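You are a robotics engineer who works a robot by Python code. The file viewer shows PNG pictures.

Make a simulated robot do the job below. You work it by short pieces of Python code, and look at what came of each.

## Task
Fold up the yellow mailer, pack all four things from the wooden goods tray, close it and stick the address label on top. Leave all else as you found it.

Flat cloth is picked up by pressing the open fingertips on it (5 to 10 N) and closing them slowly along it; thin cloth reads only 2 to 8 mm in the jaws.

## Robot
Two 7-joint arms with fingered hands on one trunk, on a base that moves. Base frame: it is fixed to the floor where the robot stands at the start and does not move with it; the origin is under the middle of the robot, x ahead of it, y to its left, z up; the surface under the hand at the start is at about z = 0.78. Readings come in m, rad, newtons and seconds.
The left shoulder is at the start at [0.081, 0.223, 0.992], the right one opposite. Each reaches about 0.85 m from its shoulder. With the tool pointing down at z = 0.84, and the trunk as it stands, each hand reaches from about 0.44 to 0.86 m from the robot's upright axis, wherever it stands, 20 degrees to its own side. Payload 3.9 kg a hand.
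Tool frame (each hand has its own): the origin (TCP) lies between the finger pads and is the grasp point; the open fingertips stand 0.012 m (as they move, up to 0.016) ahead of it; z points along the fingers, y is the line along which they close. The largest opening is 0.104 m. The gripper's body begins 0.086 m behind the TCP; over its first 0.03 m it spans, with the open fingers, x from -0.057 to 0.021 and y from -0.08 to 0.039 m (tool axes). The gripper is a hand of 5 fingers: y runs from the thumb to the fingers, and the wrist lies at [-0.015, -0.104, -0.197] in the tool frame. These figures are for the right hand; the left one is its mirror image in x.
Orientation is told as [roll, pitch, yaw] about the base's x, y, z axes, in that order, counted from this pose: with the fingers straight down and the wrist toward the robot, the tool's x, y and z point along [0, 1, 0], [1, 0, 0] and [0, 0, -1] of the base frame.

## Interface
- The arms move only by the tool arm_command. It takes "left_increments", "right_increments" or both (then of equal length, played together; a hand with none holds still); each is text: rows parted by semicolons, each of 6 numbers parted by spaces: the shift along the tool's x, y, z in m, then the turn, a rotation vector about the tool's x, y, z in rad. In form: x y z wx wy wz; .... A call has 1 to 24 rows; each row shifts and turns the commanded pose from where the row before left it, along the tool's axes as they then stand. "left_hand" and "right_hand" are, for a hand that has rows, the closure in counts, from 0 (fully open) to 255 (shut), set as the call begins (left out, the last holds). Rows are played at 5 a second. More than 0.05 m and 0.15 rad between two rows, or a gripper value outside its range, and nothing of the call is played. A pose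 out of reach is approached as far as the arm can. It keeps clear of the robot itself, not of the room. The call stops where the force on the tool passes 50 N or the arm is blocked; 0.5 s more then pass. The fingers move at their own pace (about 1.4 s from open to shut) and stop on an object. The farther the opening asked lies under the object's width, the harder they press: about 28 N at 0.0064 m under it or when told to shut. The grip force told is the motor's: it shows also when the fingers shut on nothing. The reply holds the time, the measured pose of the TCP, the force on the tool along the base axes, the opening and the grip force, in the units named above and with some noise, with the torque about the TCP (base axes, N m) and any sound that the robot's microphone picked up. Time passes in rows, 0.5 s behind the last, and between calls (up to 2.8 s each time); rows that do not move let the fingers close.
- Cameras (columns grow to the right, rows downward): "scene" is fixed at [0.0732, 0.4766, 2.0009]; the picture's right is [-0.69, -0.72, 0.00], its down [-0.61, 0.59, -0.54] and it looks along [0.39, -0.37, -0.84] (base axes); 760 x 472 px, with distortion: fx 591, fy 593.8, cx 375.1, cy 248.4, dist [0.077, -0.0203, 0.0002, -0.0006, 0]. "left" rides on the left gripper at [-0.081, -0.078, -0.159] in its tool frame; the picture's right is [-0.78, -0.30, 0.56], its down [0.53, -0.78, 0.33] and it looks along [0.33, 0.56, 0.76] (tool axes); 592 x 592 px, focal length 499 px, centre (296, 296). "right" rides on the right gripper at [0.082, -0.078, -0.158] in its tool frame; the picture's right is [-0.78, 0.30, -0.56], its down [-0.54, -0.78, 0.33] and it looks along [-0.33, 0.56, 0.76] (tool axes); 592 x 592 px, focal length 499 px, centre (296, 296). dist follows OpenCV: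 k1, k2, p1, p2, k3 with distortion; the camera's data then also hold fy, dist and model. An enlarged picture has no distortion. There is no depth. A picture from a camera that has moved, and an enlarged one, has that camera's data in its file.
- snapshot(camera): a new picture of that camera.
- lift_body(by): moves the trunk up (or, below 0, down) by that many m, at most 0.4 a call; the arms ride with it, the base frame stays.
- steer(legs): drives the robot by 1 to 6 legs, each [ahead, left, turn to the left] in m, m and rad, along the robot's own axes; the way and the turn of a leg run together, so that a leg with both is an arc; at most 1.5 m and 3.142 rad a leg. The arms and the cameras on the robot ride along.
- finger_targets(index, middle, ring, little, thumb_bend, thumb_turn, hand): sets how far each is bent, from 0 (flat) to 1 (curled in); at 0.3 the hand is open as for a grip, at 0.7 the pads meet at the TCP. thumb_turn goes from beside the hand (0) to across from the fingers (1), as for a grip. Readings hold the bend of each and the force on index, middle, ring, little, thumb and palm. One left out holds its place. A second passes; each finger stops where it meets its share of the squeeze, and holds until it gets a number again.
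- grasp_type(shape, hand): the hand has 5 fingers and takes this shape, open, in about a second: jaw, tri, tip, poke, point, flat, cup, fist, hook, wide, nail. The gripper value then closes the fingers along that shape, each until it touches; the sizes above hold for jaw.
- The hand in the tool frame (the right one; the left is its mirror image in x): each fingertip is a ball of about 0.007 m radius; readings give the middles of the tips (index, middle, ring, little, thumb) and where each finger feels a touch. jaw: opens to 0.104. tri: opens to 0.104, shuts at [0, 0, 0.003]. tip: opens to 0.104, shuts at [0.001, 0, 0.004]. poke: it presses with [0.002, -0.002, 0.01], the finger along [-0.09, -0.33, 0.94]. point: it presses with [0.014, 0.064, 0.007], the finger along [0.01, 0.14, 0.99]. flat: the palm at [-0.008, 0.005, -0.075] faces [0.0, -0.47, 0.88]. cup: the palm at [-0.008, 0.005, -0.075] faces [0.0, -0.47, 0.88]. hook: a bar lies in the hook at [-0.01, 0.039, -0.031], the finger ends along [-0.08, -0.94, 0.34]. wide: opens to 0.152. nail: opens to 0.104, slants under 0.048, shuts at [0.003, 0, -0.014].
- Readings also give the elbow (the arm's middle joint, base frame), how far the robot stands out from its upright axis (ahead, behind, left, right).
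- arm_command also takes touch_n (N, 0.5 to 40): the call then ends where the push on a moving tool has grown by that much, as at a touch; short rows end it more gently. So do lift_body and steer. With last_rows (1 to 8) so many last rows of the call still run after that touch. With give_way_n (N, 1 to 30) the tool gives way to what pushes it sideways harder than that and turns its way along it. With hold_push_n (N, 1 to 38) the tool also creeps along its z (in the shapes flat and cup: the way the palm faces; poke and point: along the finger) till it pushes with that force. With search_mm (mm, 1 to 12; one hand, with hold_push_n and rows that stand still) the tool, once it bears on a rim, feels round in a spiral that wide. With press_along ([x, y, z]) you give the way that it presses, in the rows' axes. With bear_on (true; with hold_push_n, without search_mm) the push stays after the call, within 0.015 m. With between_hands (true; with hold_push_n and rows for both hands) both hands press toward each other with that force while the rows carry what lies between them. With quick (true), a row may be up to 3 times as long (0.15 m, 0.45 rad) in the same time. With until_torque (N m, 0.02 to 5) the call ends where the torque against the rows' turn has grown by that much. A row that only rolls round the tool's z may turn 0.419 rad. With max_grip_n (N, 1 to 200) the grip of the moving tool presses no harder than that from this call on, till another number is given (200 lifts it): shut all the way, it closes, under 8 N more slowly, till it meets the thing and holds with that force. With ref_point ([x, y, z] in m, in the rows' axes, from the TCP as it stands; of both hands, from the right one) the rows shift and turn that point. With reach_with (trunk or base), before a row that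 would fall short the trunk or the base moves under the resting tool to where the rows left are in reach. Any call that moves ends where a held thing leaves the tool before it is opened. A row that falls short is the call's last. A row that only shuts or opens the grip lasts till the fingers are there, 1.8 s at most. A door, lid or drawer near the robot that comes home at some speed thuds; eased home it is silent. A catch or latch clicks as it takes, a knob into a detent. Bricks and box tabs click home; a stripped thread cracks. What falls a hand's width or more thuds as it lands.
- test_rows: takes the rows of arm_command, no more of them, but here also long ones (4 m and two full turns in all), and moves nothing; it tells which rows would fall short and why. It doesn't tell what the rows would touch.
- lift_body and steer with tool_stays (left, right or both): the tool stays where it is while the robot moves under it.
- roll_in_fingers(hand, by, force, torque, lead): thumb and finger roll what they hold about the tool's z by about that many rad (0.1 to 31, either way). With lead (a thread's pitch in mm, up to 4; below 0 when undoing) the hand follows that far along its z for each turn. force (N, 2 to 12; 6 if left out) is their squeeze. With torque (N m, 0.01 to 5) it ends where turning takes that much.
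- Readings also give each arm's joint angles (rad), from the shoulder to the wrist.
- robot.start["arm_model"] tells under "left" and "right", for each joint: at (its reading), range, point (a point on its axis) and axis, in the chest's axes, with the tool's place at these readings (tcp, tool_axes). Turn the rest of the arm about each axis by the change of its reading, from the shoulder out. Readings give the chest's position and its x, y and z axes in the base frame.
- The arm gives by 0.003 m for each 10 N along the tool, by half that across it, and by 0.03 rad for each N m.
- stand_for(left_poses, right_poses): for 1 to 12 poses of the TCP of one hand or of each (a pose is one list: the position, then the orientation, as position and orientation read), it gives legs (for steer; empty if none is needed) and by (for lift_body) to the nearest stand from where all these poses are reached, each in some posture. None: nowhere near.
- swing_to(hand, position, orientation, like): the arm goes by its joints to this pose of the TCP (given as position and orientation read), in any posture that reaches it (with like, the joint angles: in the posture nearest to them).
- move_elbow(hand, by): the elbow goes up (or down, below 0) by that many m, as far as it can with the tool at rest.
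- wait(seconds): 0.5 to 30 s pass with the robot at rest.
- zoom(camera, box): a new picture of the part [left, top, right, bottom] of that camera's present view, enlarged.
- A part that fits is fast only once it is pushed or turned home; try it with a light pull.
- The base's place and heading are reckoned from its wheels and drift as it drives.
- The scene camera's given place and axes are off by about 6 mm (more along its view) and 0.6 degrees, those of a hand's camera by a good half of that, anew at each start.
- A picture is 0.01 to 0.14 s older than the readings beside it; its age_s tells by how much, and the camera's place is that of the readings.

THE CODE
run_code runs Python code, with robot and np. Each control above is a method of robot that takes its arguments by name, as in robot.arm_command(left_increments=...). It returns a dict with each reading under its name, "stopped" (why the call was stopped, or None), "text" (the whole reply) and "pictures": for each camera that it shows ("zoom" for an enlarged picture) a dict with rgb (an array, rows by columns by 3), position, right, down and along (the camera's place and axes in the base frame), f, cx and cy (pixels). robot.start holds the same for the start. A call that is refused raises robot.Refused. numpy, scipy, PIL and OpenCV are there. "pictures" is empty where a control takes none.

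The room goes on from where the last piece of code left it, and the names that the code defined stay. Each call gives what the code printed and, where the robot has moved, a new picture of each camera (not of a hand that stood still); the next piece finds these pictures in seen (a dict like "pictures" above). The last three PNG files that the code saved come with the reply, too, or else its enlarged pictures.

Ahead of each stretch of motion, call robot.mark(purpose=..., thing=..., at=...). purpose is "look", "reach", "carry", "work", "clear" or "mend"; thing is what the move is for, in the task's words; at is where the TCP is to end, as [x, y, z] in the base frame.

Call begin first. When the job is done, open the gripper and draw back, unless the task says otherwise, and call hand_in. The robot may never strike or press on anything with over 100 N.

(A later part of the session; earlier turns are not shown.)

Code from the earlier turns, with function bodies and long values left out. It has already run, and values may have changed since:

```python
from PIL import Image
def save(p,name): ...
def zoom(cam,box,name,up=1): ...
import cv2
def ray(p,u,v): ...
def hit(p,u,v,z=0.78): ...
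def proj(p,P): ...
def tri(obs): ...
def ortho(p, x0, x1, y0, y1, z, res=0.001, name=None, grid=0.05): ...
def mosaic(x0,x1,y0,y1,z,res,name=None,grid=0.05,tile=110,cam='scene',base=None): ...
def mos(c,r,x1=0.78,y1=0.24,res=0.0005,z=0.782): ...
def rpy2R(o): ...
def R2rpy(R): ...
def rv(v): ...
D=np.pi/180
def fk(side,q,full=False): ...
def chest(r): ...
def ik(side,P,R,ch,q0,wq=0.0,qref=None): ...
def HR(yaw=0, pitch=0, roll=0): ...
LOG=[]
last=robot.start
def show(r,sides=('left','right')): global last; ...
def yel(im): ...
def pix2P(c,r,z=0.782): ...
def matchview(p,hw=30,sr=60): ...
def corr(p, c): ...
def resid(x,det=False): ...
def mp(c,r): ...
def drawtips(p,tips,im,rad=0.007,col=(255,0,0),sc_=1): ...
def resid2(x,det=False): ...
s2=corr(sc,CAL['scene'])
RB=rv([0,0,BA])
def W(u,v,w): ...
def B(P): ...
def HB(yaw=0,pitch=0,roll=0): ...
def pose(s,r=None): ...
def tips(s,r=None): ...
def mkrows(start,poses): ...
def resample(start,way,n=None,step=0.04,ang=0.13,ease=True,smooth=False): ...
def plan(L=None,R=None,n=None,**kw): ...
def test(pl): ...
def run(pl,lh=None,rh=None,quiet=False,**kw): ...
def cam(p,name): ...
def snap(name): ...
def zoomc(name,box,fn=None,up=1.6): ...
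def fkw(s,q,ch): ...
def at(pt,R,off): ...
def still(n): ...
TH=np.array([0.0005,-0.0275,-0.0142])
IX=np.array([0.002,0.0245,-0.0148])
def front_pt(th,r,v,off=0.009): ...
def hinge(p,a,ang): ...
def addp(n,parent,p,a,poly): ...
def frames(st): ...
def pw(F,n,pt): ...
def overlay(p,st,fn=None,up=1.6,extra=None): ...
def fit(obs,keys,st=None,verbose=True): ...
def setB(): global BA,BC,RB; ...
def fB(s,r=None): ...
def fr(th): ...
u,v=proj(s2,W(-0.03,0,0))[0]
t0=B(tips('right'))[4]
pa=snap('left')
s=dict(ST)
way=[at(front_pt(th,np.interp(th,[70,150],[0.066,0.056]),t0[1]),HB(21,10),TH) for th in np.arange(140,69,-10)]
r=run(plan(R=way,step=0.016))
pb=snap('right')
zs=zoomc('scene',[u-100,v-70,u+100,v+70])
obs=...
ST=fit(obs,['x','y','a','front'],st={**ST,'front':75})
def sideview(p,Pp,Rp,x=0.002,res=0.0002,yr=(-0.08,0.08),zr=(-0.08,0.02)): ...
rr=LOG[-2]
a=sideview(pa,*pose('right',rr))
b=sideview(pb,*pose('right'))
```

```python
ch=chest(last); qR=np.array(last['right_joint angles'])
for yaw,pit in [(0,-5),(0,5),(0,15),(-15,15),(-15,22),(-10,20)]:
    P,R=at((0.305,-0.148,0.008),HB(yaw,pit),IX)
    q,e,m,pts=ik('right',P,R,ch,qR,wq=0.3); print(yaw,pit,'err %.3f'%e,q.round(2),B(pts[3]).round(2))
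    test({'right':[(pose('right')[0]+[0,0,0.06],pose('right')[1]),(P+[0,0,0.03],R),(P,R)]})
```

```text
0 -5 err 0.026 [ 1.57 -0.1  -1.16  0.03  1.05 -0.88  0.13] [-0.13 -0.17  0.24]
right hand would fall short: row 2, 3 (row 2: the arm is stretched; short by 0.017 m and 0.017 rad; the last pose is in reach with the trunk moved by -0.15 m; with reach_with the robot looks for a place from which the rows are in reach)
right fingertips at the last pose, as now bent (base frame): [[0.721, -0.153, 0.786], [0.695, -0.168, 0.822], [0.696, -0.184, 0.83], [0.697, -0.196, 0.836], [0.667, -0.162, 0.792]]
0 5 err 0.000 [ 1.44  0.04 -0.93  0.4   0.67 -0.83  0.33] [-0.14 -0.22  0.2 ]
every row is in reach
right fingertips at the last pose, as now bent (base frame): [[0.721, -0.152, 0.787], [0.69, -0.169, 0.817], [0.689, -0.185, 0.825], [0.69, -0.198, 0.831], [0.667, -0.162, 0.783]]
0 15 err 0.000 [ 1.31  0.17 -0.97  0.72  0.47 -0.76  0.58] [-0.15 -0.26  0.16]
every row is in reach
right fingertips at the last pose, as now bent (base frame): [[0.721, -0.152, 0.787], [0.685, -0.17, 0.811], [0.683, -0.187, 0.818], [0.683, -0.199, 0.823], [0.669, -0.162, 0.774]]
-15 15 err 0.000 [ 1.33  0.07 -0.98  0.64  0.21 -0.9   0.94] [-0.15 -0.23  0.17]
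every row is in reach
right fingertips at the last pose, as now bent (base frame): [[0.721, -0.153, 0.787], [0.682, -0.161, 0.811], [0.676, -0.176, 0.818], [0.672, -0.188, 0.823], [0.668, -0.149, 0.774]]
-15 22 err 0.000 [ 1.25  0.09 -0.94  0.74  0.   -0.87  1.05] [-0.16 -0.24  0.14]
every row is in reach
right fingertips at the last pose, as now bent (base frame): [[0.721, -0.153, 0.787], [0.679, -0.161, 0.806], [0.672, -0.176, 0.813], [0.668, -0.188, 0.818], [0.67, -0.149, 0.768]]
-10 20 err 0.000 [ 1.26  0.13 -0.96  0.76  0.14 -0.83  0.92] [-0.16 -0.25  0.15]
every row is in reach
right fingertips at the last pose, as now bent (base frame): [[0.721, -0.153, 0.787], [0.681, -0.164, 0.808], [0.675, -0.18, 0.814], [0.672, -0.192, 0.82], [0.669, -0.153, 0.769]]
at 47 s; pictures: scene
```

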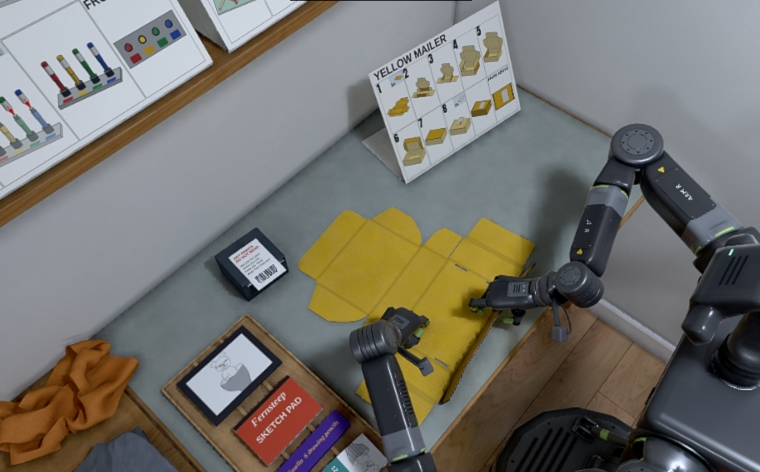

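```python
p0,R0_=pose('right'); Rg=HB(-15,8)
g=at((0.304,-0.152,0.035),Rg,IX)
robot.mark(purpose="reach",thing="lid panel of the yellow mailer (far edge of its right flap)",at=list(g[0]))
way=[(p0+RB@[-0.003,-0.003,0.035],R0_),(W(-0.06,-0.04,0.11),HB(17,10)),(W(0.12,-0.11,0.10),HB(0,9)),g]
pl=plan(R=way,smooth=True); print(len(pl['right']))
r=run(pl)
r=show(robot.finger_targets(hand='right',thumb_turn=0.35,thumb_bend=0.1),['right']); print(r['right_fingertips'],r['right_bend']); print(B(tips('right')))
pa=snap('left'); uu,vv=proj(pa,tips('right')[0])[0]; print(uu,vv)
zl=zoomc('left',[max(0,uu-50),vv-40,max(0,uu-50)+100,vv+60],'z1.png')
overlay(snap('right'),ST,'z2.png')
```

```text
13
  >> right joints allow a turn about the tool's z of : [0.349, -0.524]
right t=49.9 P [ 0.6965 -0.1585  0.795 ] rpy [-0.2 -8.1 -4.8] F [0.1, -0.5, 0.9] w 0.0405 ff [0.0, 0.1, 0.1, 0.0, 0.1, 0.0]
   right B [ 0.2814 -0.1513  0.016 ] err mm [-0.1 -3.1 -0.9] deg 0.2 q [ 1.63  0.12 -1.73  0.6   1.   -0.86  1.01] elbow [0.3104, -0.3237, 1.0281]
right t=52.0 P [ 0.6966 -0.1586  0.7949] rpy [-0.3 -8.1 -4.8] F [0.5, -0.2, 0.3] w 0.0962 ff [0.1, 0.0, 0.0, 0.1, 0.0, 0.0]
[[0.0028, 0.0269, -0.0132], [-0.0088, -0.0035, -0.0474], [-0.0249, -0.0068, -0.0548], [-0.0377, -0.0083, -0.0605], [0.0431, -0.0762, -0.0129]] [0.65, 0.93, 0.95, 0.96, 0.07, 0.71]
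[[ 0.3062 -0.155   0.0327]
 [ 0.2695 -0.157   0.0624]
 [ 0.2612 -0.1714  0.0693]
 [ 0.2557 -0.1832  0.0748]
 [ 0.218  -0.0897  0.0177]]
-45.469026217002295 212.9074517037332
at 52 s; pictures: scene, right, z1.png, z2.png
```

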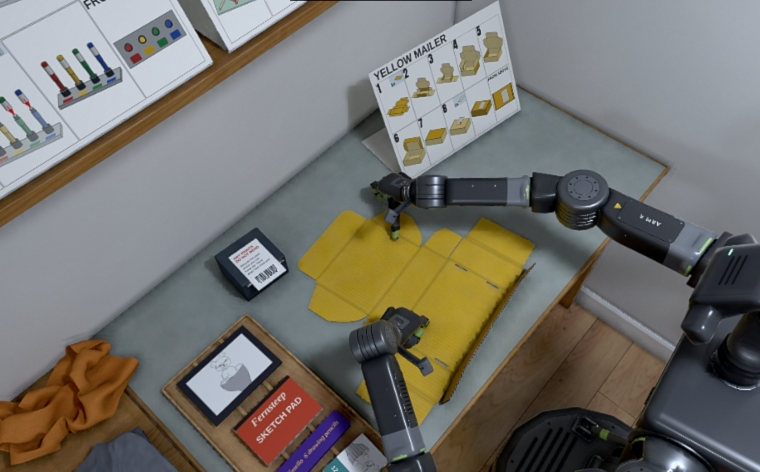

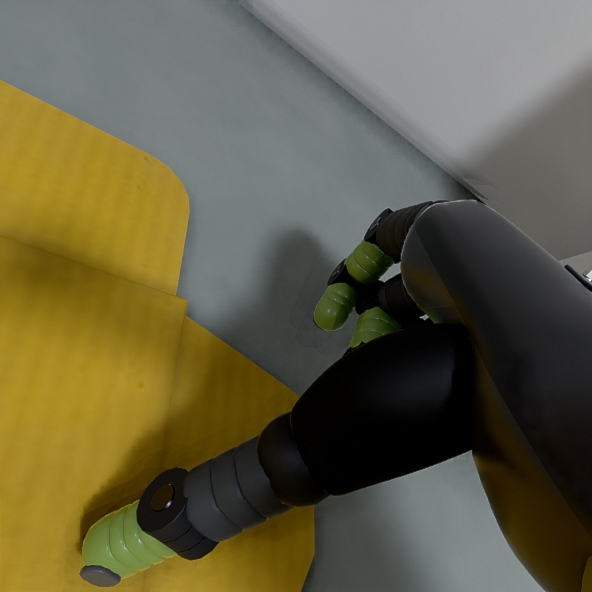

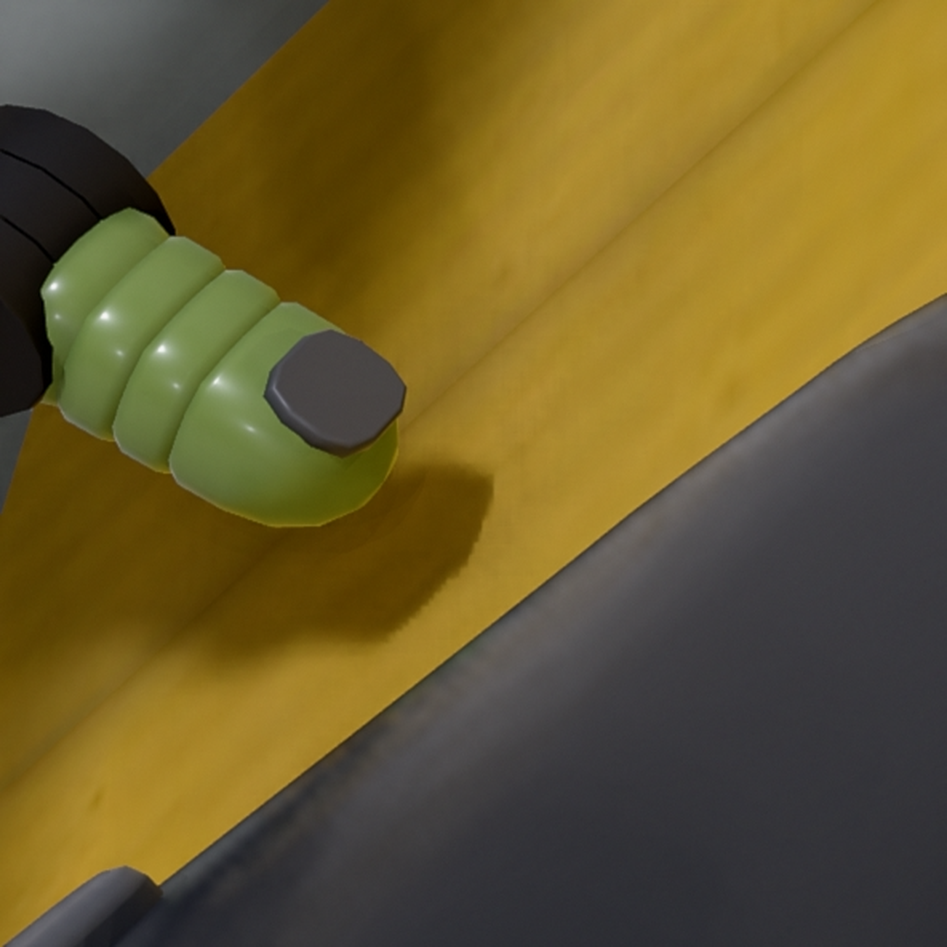

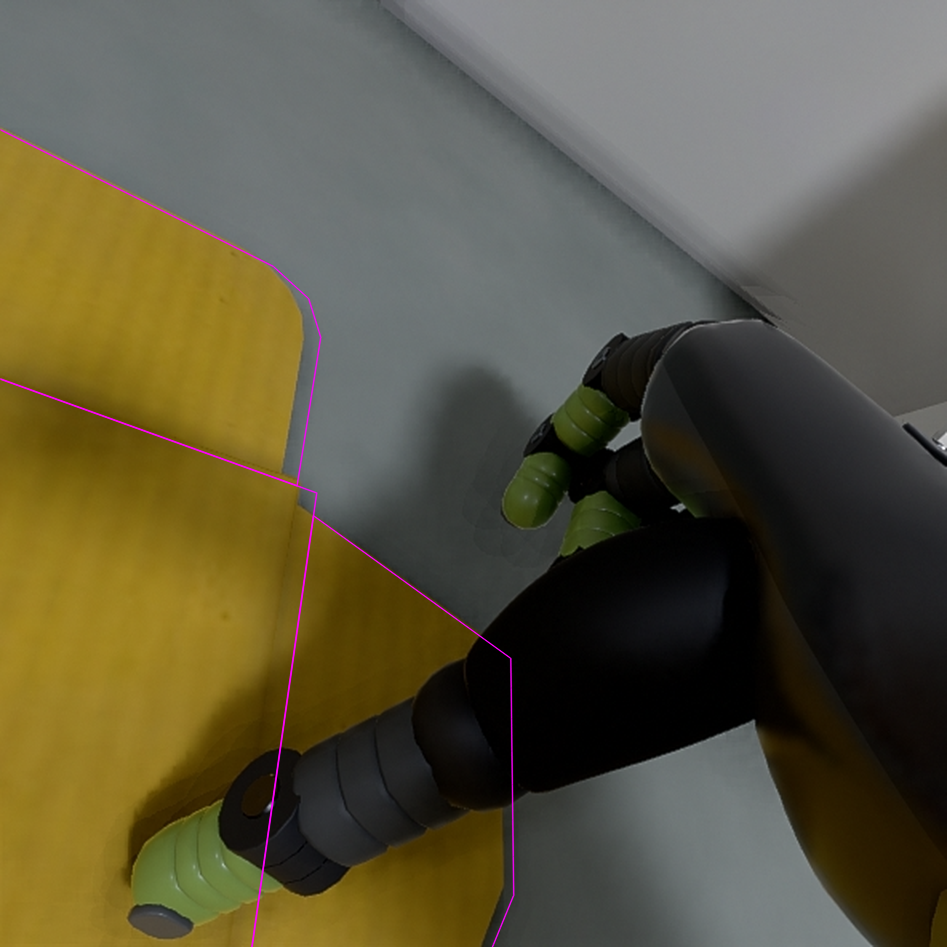

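```python
r=show(robot.finger_targets(hand='right',thumb_turn=0.0,thumb_bend=0.45),['right']); print(r['right_fingertips'],r['right_bend']); print(B(tips('right')))
pr=snap('right')
obs=[(pr,'lid',(.3077,-.111),(187,300)),(pr,'tuck',(.3077,-.1055),(177,296))]
print([B(hit(pr,*o[3],0.7805)) for o in obs])
uu,vv=proj(s2,tips('right')[0])[0]; zoomc('scene',[uu-25,vv-25,uu+50,vv+35],'z1.png')
```

```text
right t=53.4 P [ 0.6966 -0.1584  0.7948] rpy [-0.3 -8.1 -4.8] F [-0.3, -0.5, 0.0] w 0.0906 ff [0.0, 0.0, 0.0, 0.0, 0.1, 0.1]
[[0.0028, 0.0269, -0.0132], [-0.0088, -0.0035, -0.0474], [-0.0249, -0.0068, -0.0548], [-0.0377, -0.0083, -0.0605], [0.0821, -0.0385, -0.0307]] [0.65, 0.93, 0.95, 0.96, 0.33, 0.44]
[[ 0.3062 -0.1548  0.0326]
 [ 0.2695 -0.1568  0.0623]
 [ 0.2612 -0.1712  0.0692]
 [ 0.2557 -0.183   0.0747]
 [ 0.2618 -0.0608  0.0404]]
[array([ 0.3094, -0.1057,  0.0015]), array([ 0.3096, -0.1013,  0.0015])]
at 53 s; pictures: scene, right, left, z1.png
```

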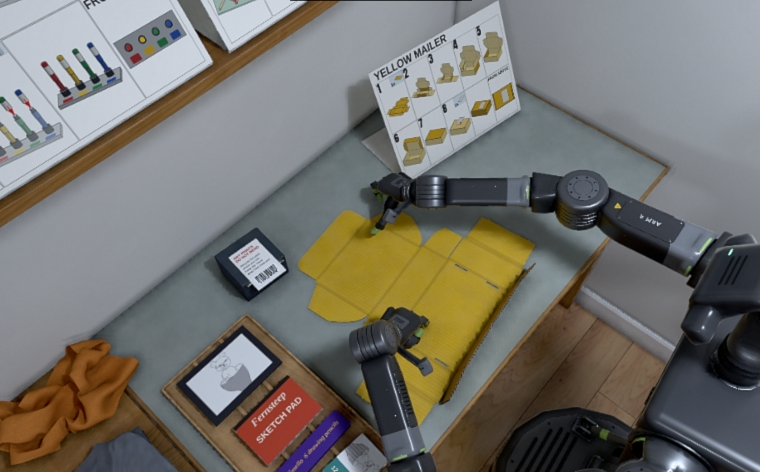

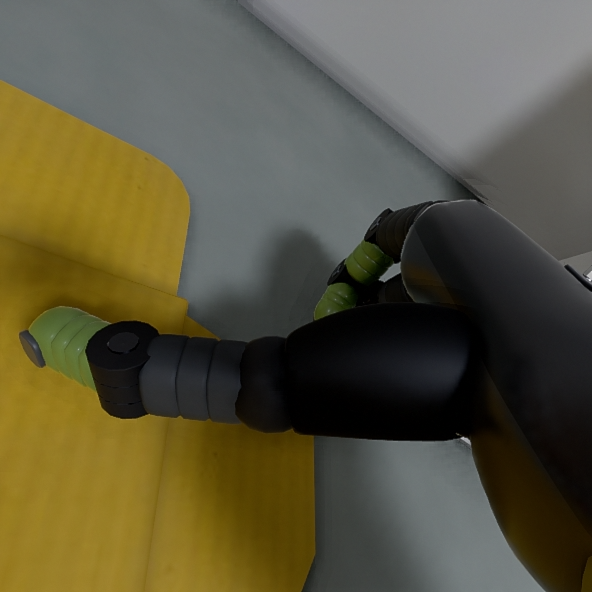

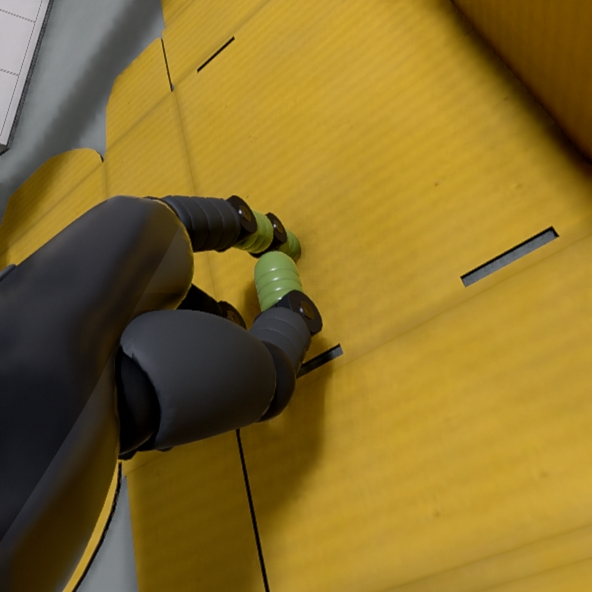

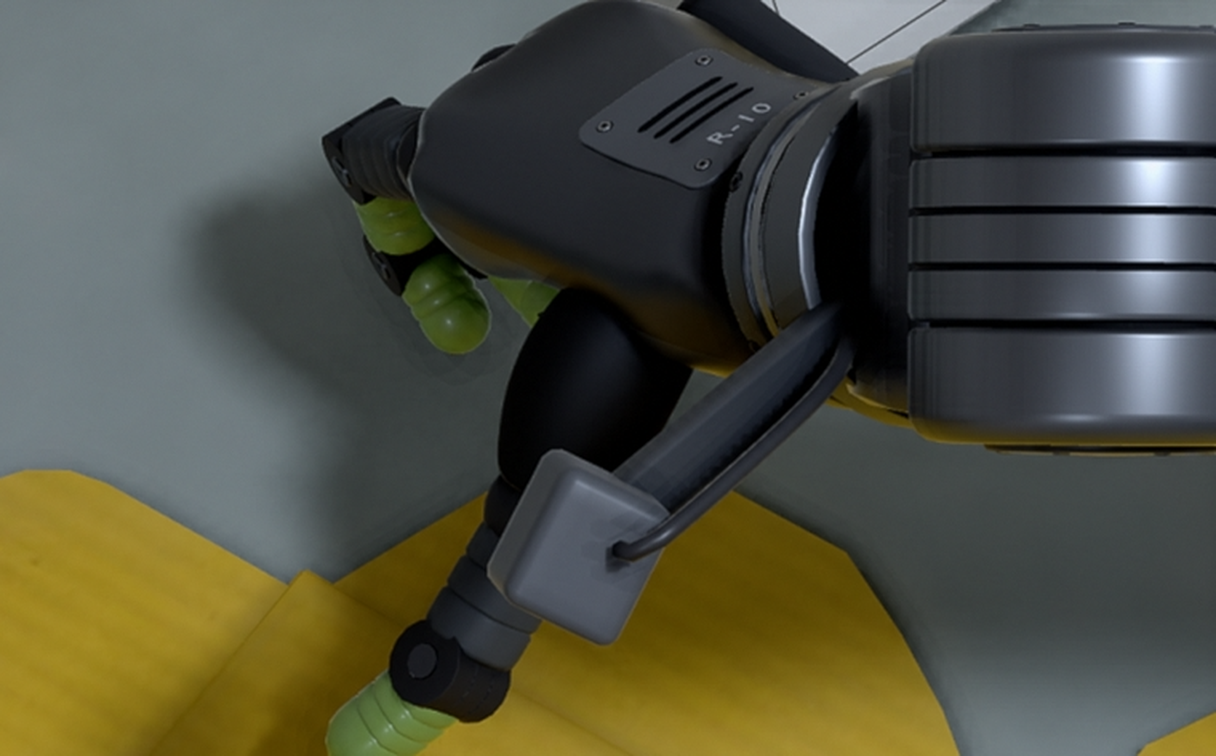

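```python
pl_=cam(seen['left'],'left'); zz=zoomc('scene',[uu-25,vv-25,uu+50,vv+35])
obs=[(pr,'lid',(.3077,-.111),(187,300)),(zz,'lid',(.3077,-.111),(305/1.6,570/1.6)),(zz,'dustR',(.2208,-.174),(846/1.6,550/1.6)),(zs,'floor',(.042,-.115),(591/1.6,81/1.6)),(zs,'floor',(-.042,.115),(482/1.6,593/1.6)),(pl_,'floor',(-.058,.115),(555,231)),(pl_,'floor',(-.0265,.115),(463,282)),(pl_,'floor',(.0265,.115),(341,349)),(pl_,'floor',(.058,-.115),(197,71))]
ST=fit(obs,['x','y','a']); setB()
Rg=HB(-16,7); IX=np.array([0.0025,0.026,-0.014])
print(B(tips('right'))[0])
r=run(plan(R=[at((0.305,-0.152,0.013),Rg,IX)],step=0.012,ease=False))
r=show(robot.arm_command(right_increments="0 0 0.002 0 0 0; "+still(3),hold_push_n=2),['right']); print(B(tips('right'))[[0,4]],r['right_touch'],fB('right'))
zoomc('scene',[uu-20,vv-10,uu+25,vv+25],'z1.png')
```

```text
{'x': 0.3933, 'y': -0.0613, 'a': 11.1476} res mm [ 2.   0.4 -0.2 -1.2 -0.6 -0.8 -0.3 -1.7  1.2 -0.8  0.8  1.   2.2  0.3  1.3  1.1  1.   2.3]
[ 0.3034 -0.1579  0.0326]
  >> right joints allow a turn about the tool's z of : [0.175, -0.524]
right t=54.3 P [ 0.6977 -0.149   0.7772] rpy [-0.2 -7.  -4.8] F [0.8, -0.5, 0.2] w 0.0932 ff [0.1, 0.0, 0.0, 0.0, 0.1, 0.1]
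   right B [ 0.2817 -0.1449 -0.0018] err mm [-0.   2.9  2.3] deg 0.2 q [ 1.59  0.05 -1.71  0.47  1.03 -0.83  0.95] elbow [0.3054, -0.3012, 1.0136]
  >> right joints allow a turn about the tool's z of : [0.175, -0.524]
right t=55.9 P [ 0.6984 -0.1508  0.7703] rpy [ 0.1 -6.9 -4.8] F [0.3, -0.6, 0.0] w 0.1087 ff [0.0, 0.1, 0.0, 0.0, 0.0, 0.1]
Traceback (most recent call last):
  File "code33", line 8, in <module>
    r=show(robot.arm_command(right_increments="0 0 0.002 0 0 0; "+still(3),hold_push_n=2),['right']); print(B(tips('right'))[[0,4]],r['right_touch'],fB('right'))
                                                                                                                                    ~^^^^^^^^^^^^^^^
KeyError: 'right_touch'
at 56 s; pictures: scene, right, left, 122_zoom.png
```

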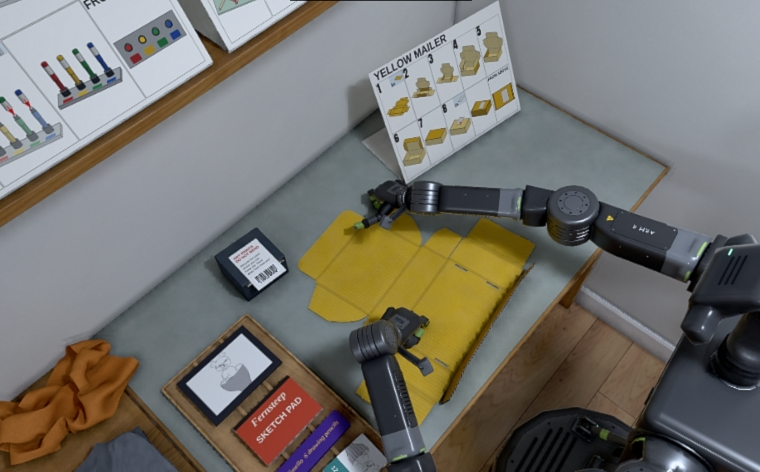

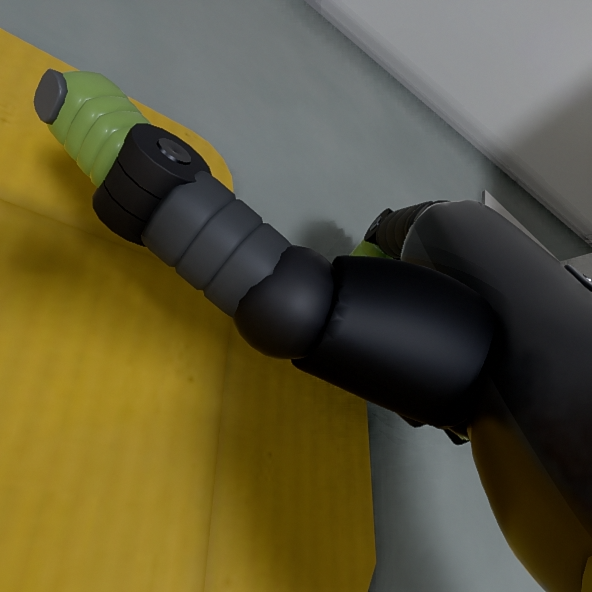

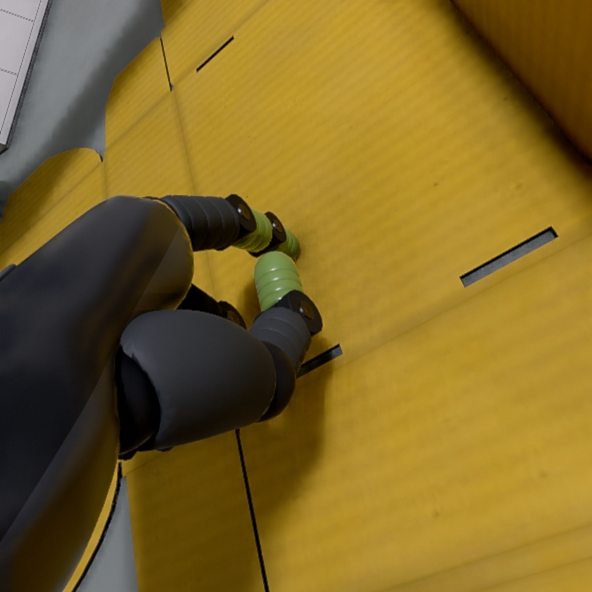

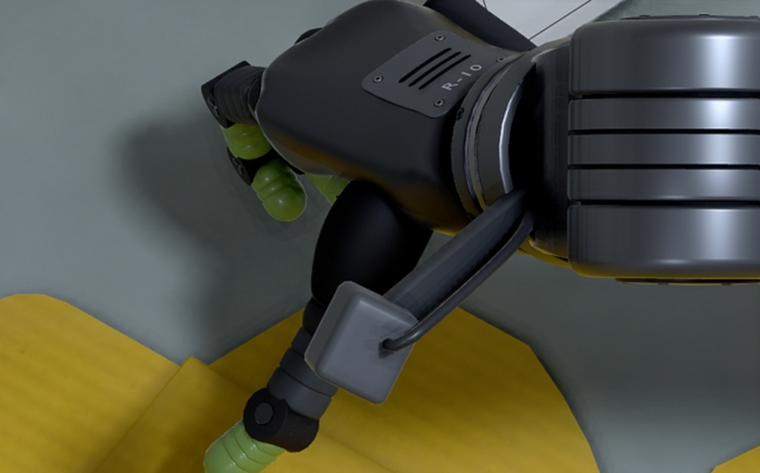

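```python
print(last['right_fingertips'],last['right_bend']); print(B(tips('right'))[[0,4]])
robot.mark(purpose="work",thing="lid panel of the yellow mailer (get the nail under its edge)",at=list(pose('right')[0]+RB@[-0.016,0.004,0]))
r=show(robot.arm_command(right_increments=still(4),hold_push_n=2.5),['right']); print(B(tips('right'))[[0,4]],r.get('right_touch'),r['right_fingertips'][0],fB('right'))
uu,vv=proj(s2,tips('right')[0])[0]; zz=zoomc('scene',[uu-20,vv-15,uu+25,vv+20]); overlay(zz,ST,'z1.png')
```

```text
[[0.0028, 0.0269, -0.0132], [-0.0088, -0.0035, -0.0474], [-0.0249, -0.0068, -0.0548], [-0.0357, -0.0081, -0.0614], [0.1031, -0.0122, -0.0737]] [0.65, 0.93, 0.95, 0.96, 0.42, 0.06]
[[ 0.307  -0.151   0.0076]
 [ 0.2901 -0.042   0.0632]]
  >> right joints allow a turn about the tool's z of : [0.175, -0.349]
right t=57.2 P [ 0.6991 -0.1509  0.7695] rpy [ 0.3 -6.9 -4.9] F [-1.2, -0.4, 3.4] w 0.1099 ff [3.0, 0.0, 0.0, 0.0, 0.0, 0.1]
[[ 0.3076 -0.1513  0.0069]
 [ 0.2918 -0.0433  0.0668]] [[0.0052, 0.0235, -0.0075], None, None, None, None] [0.0028, 0.0269, -0.0132] [-0.1 -0.6  1.9]
at 57 s; pictures: scene, left, z1.png
```

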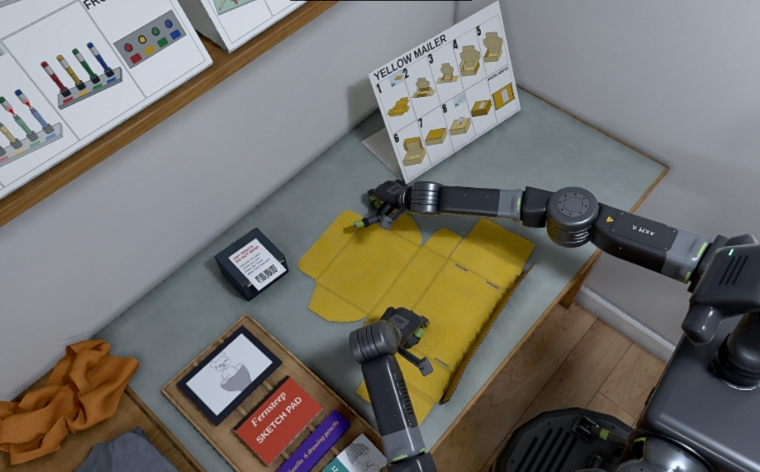

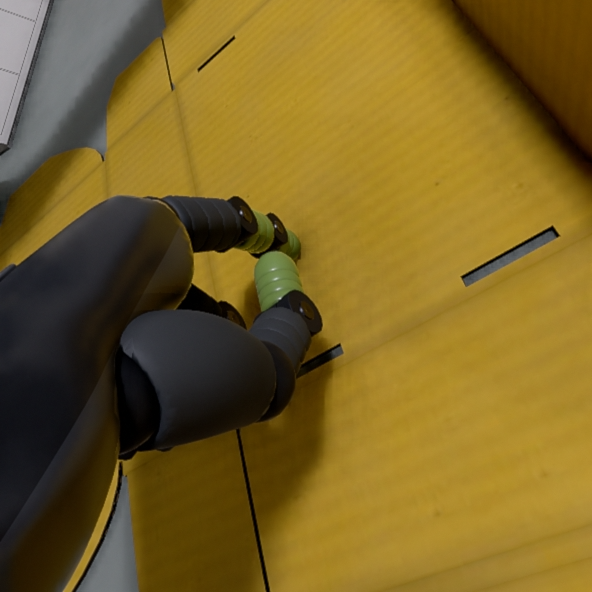

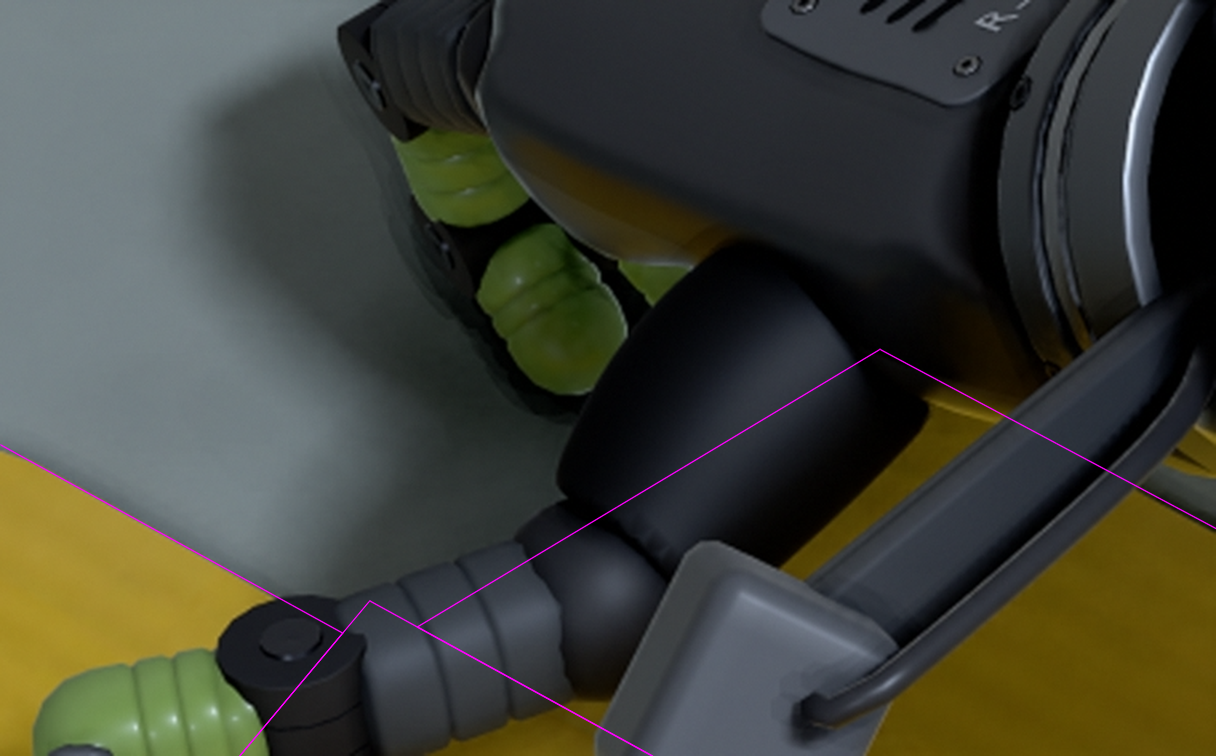

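```python
p0,R0_=pose('right'); d=RB@np.array([-np.cos(18*D),np.sin(18*D),0])
pl={'right':[(p0+d*s_,R0_) for s_ in np.cumsum([0.003,0.004,0.004,0.003,0.003,0.003,0.003,0.003,0.002])]}
r=run(pl,hold_push_n=2.5); print(B(tips('right'))[[0,4]],r.get('right_touch'),r['right_fingertips'][0],fB('right'),'L',fB('left'))
uu,vv=proj(s2,W(0.23,-0.05,0))[0]; zz=zoomc('scene',[uu-75,vv-45,uu+75,vv+50]); overlay(zz,ST,'z1.png'); overlay(snap('right'),ST,'z2.png'); zl=zoomc('left',[0,100,160,260]); overlay(zl,ST,'z3.png')
```

```text
>> right joints allow a turn about the tool's z of : [0.524, -0.698]
right t=59.3 P [ 0.6733 -0.1492  0.7708] rpy [ 0.3 -7.  -4.9] F [4.8, -0.3, 4.4] w 0.1125 ff [8.1, 0.0, 0.0, 0.1, 0.0, 0.0]
   right B [ 0.2577 -0.1404 -0.0082] err mm [ 2.  -1.6  1.3] deg 0.1 q [ 1.61  0.17 -1.74  0.76  0.92 -0.9   1.15] elbow [0.3088, -0.3386, 1.0198]
[[ 0.2872 -0.1481  0.0092]
 [ 0.2667 -0.0366  0.068 ]] [[-0.0013, 0.029, -0.0067], None, None, None, None] [0.0008, 0.0324, -0.0135] [ 4.7 -1.2  4.4] L [-0.   0.5 10.1]
at 59 s; pictures: scene, right, left, z1.png, z2.png, z3.png
```

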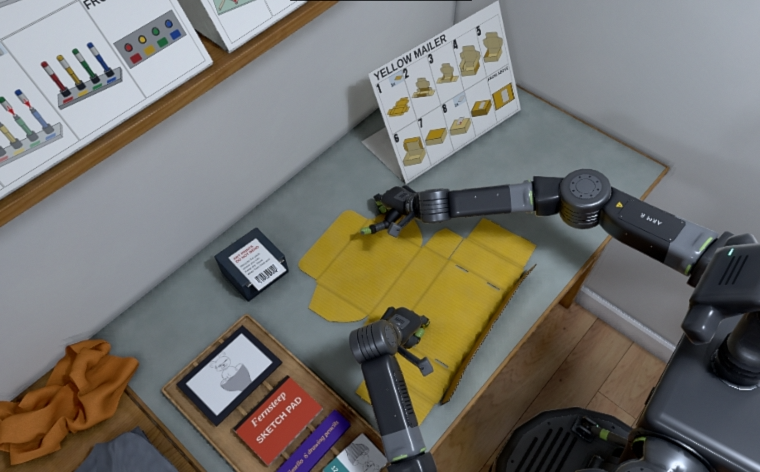

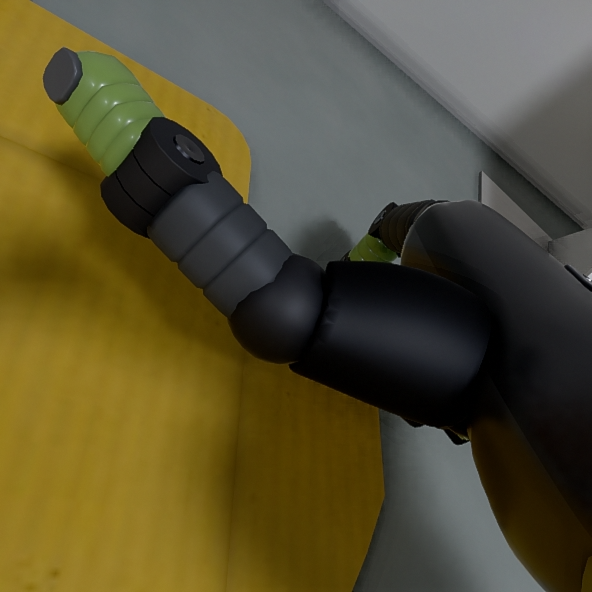

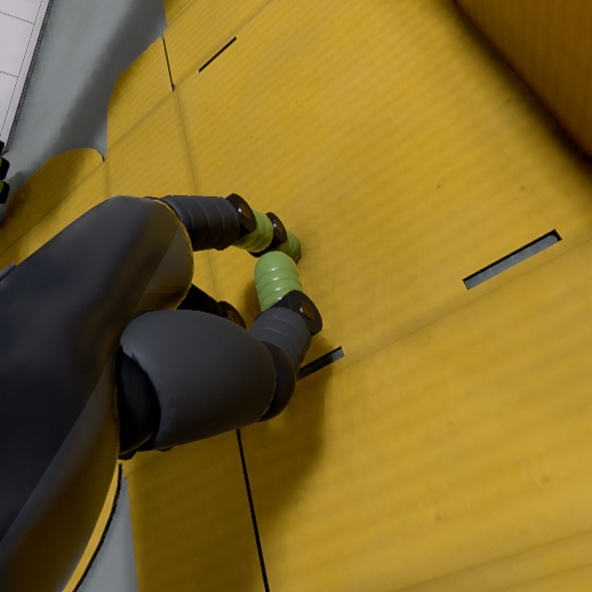

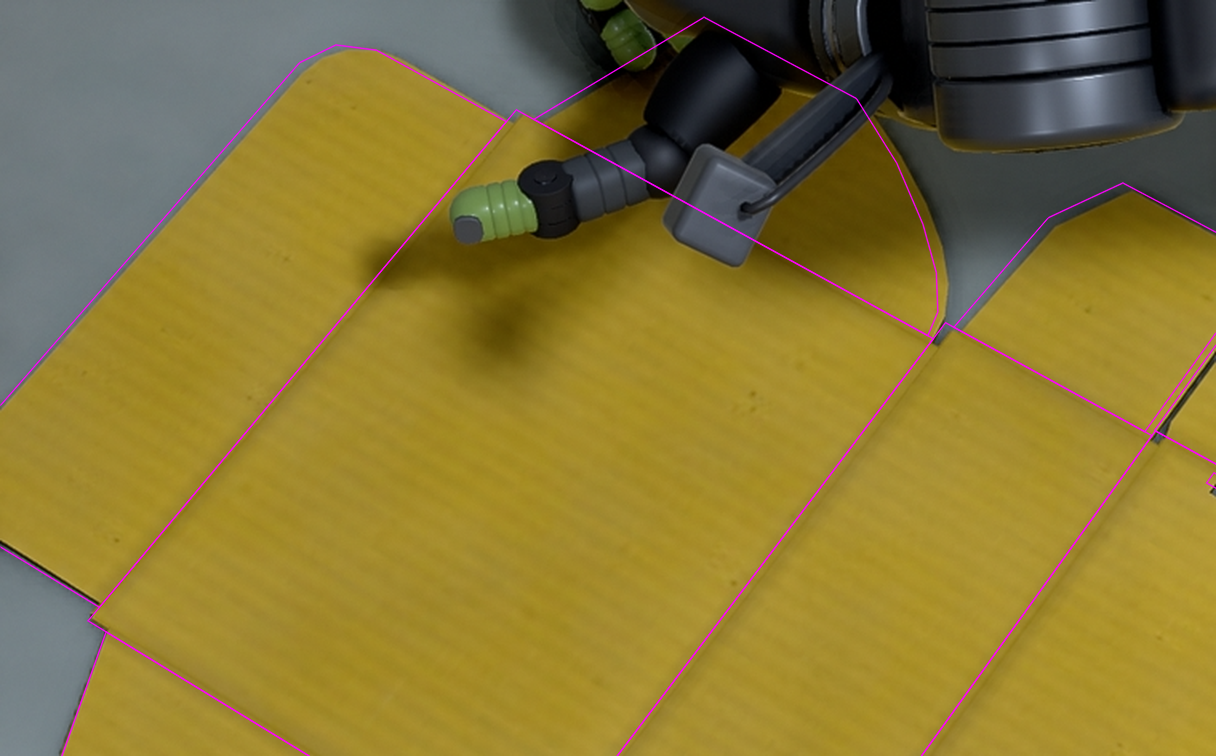

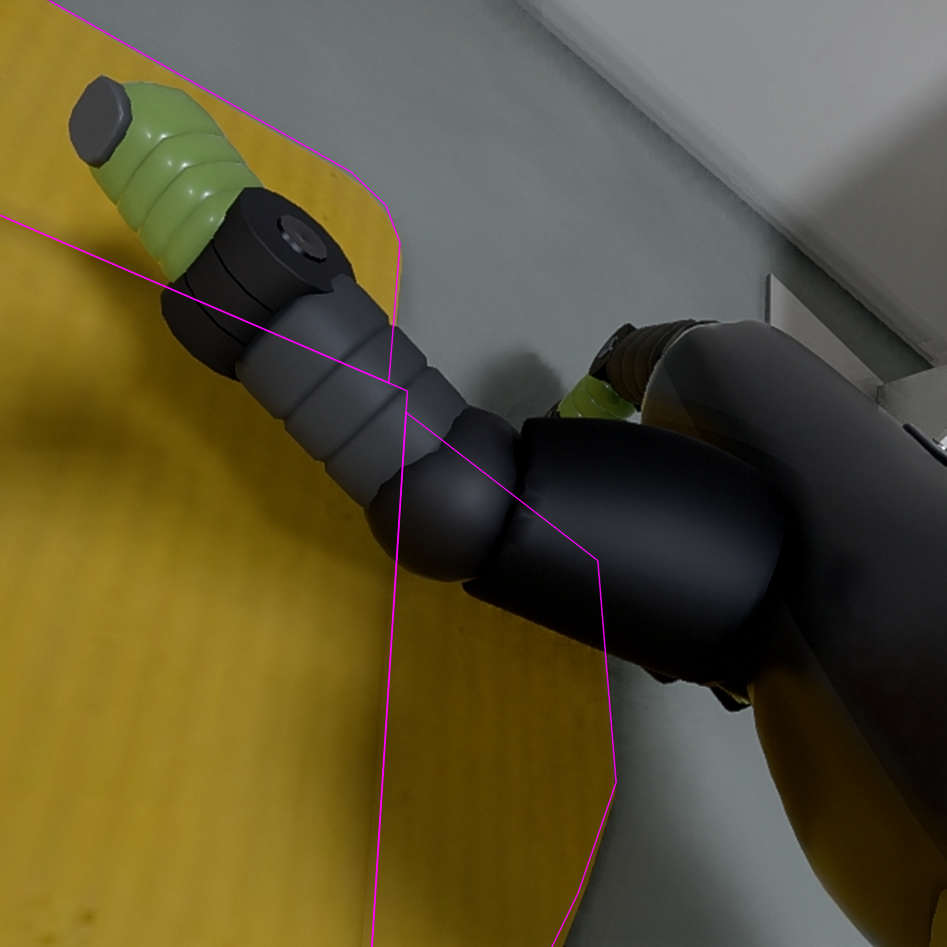

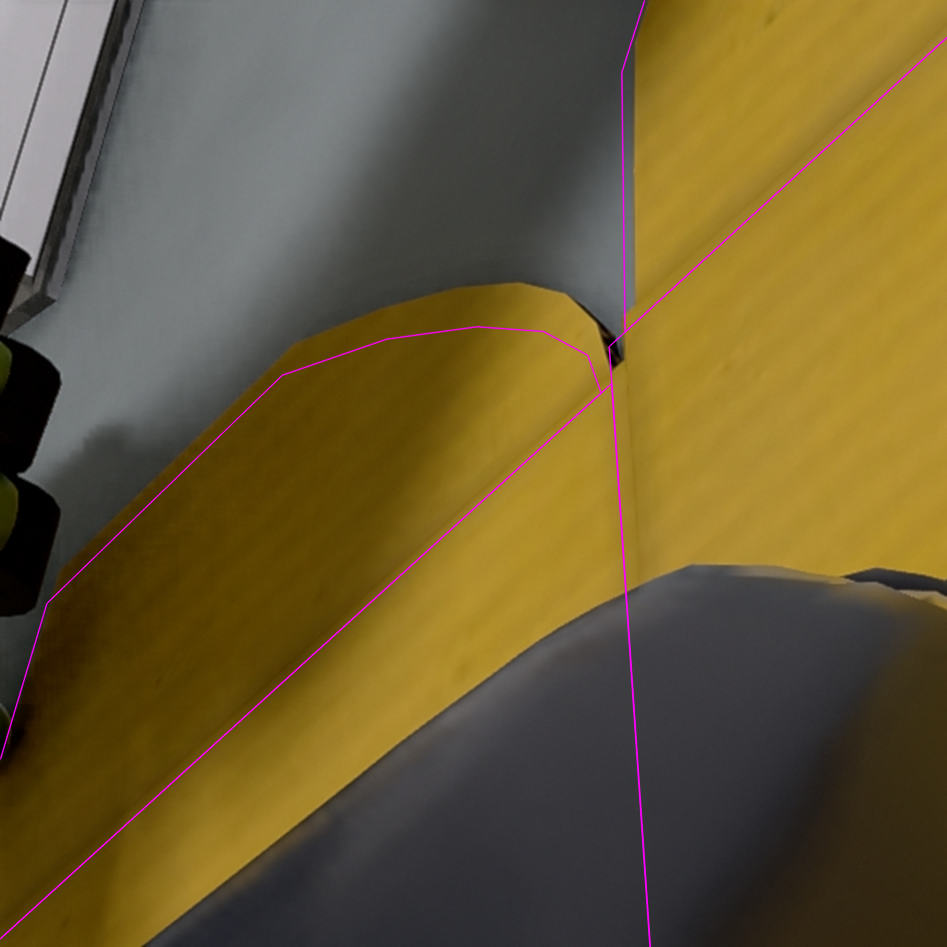

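```python
uu,vv=proj(s2,tips('right')[0])[0]; zoomc('scene',[uu-14,vv-9,uu+14,vv+9],'z1.png',1.2)
p0,R0_=pose('right')
pl={'right':[(p0+np.array([0,0,z_])+d*s_,R0_) for z_,s_ in [(0.002,0.0005),(0.005,0.001),(0.008,0.0015),(0.012,0.002),(0.016,0.0025)]]}
r=run(pl); print(B(tips('right'))[[0,4]],r.get('right_touch'),r['right_fingertips'][0],fB('right'),'L',fB('left'))
uu,vv=proj(s2,W(0.25,-0.07,0))[0]; zz=zoomc('scene',[uu-50,vv-35,uu+50,vv+30]); overlay(zz,ST,'z2.png'); zl=zoomc('left',[0,100,160,260]); overlay(zl,ST,'z3.png')
```

```text
>> right joints allow a turn about the tool's z of : [0.524, -0.873]
right t=60.8 P [ 0.6686 -0.1476  0.7845] rpy [ 0.2 -7.  -4.9] F [-0.3, 1.0, -0.1] w 0.1107 ff [0.1, 0.0, 0.1, 0.0, 0.0, 0.0]
   right B [ 0.2534 -0.1379  0.0055] err mm [-2.2  1.3 -2.3] deg 0.1 q [ 1.63  0.19 -1.73  0.81  0.92 -0.94  1.16] elbow [0.3097, -0.3446, 1.0274]
[[ 0.2784 -0.143   0.0229]
 [ 0.2625 -0.034   0.0815]] None [0.002, 0.0274, -0.0141] [-0.1  1.  -0.1] L [-0.3  1.6  8.4]
at 61 s; pictures: scene, right, z1.png, z2.png, z3.png
```

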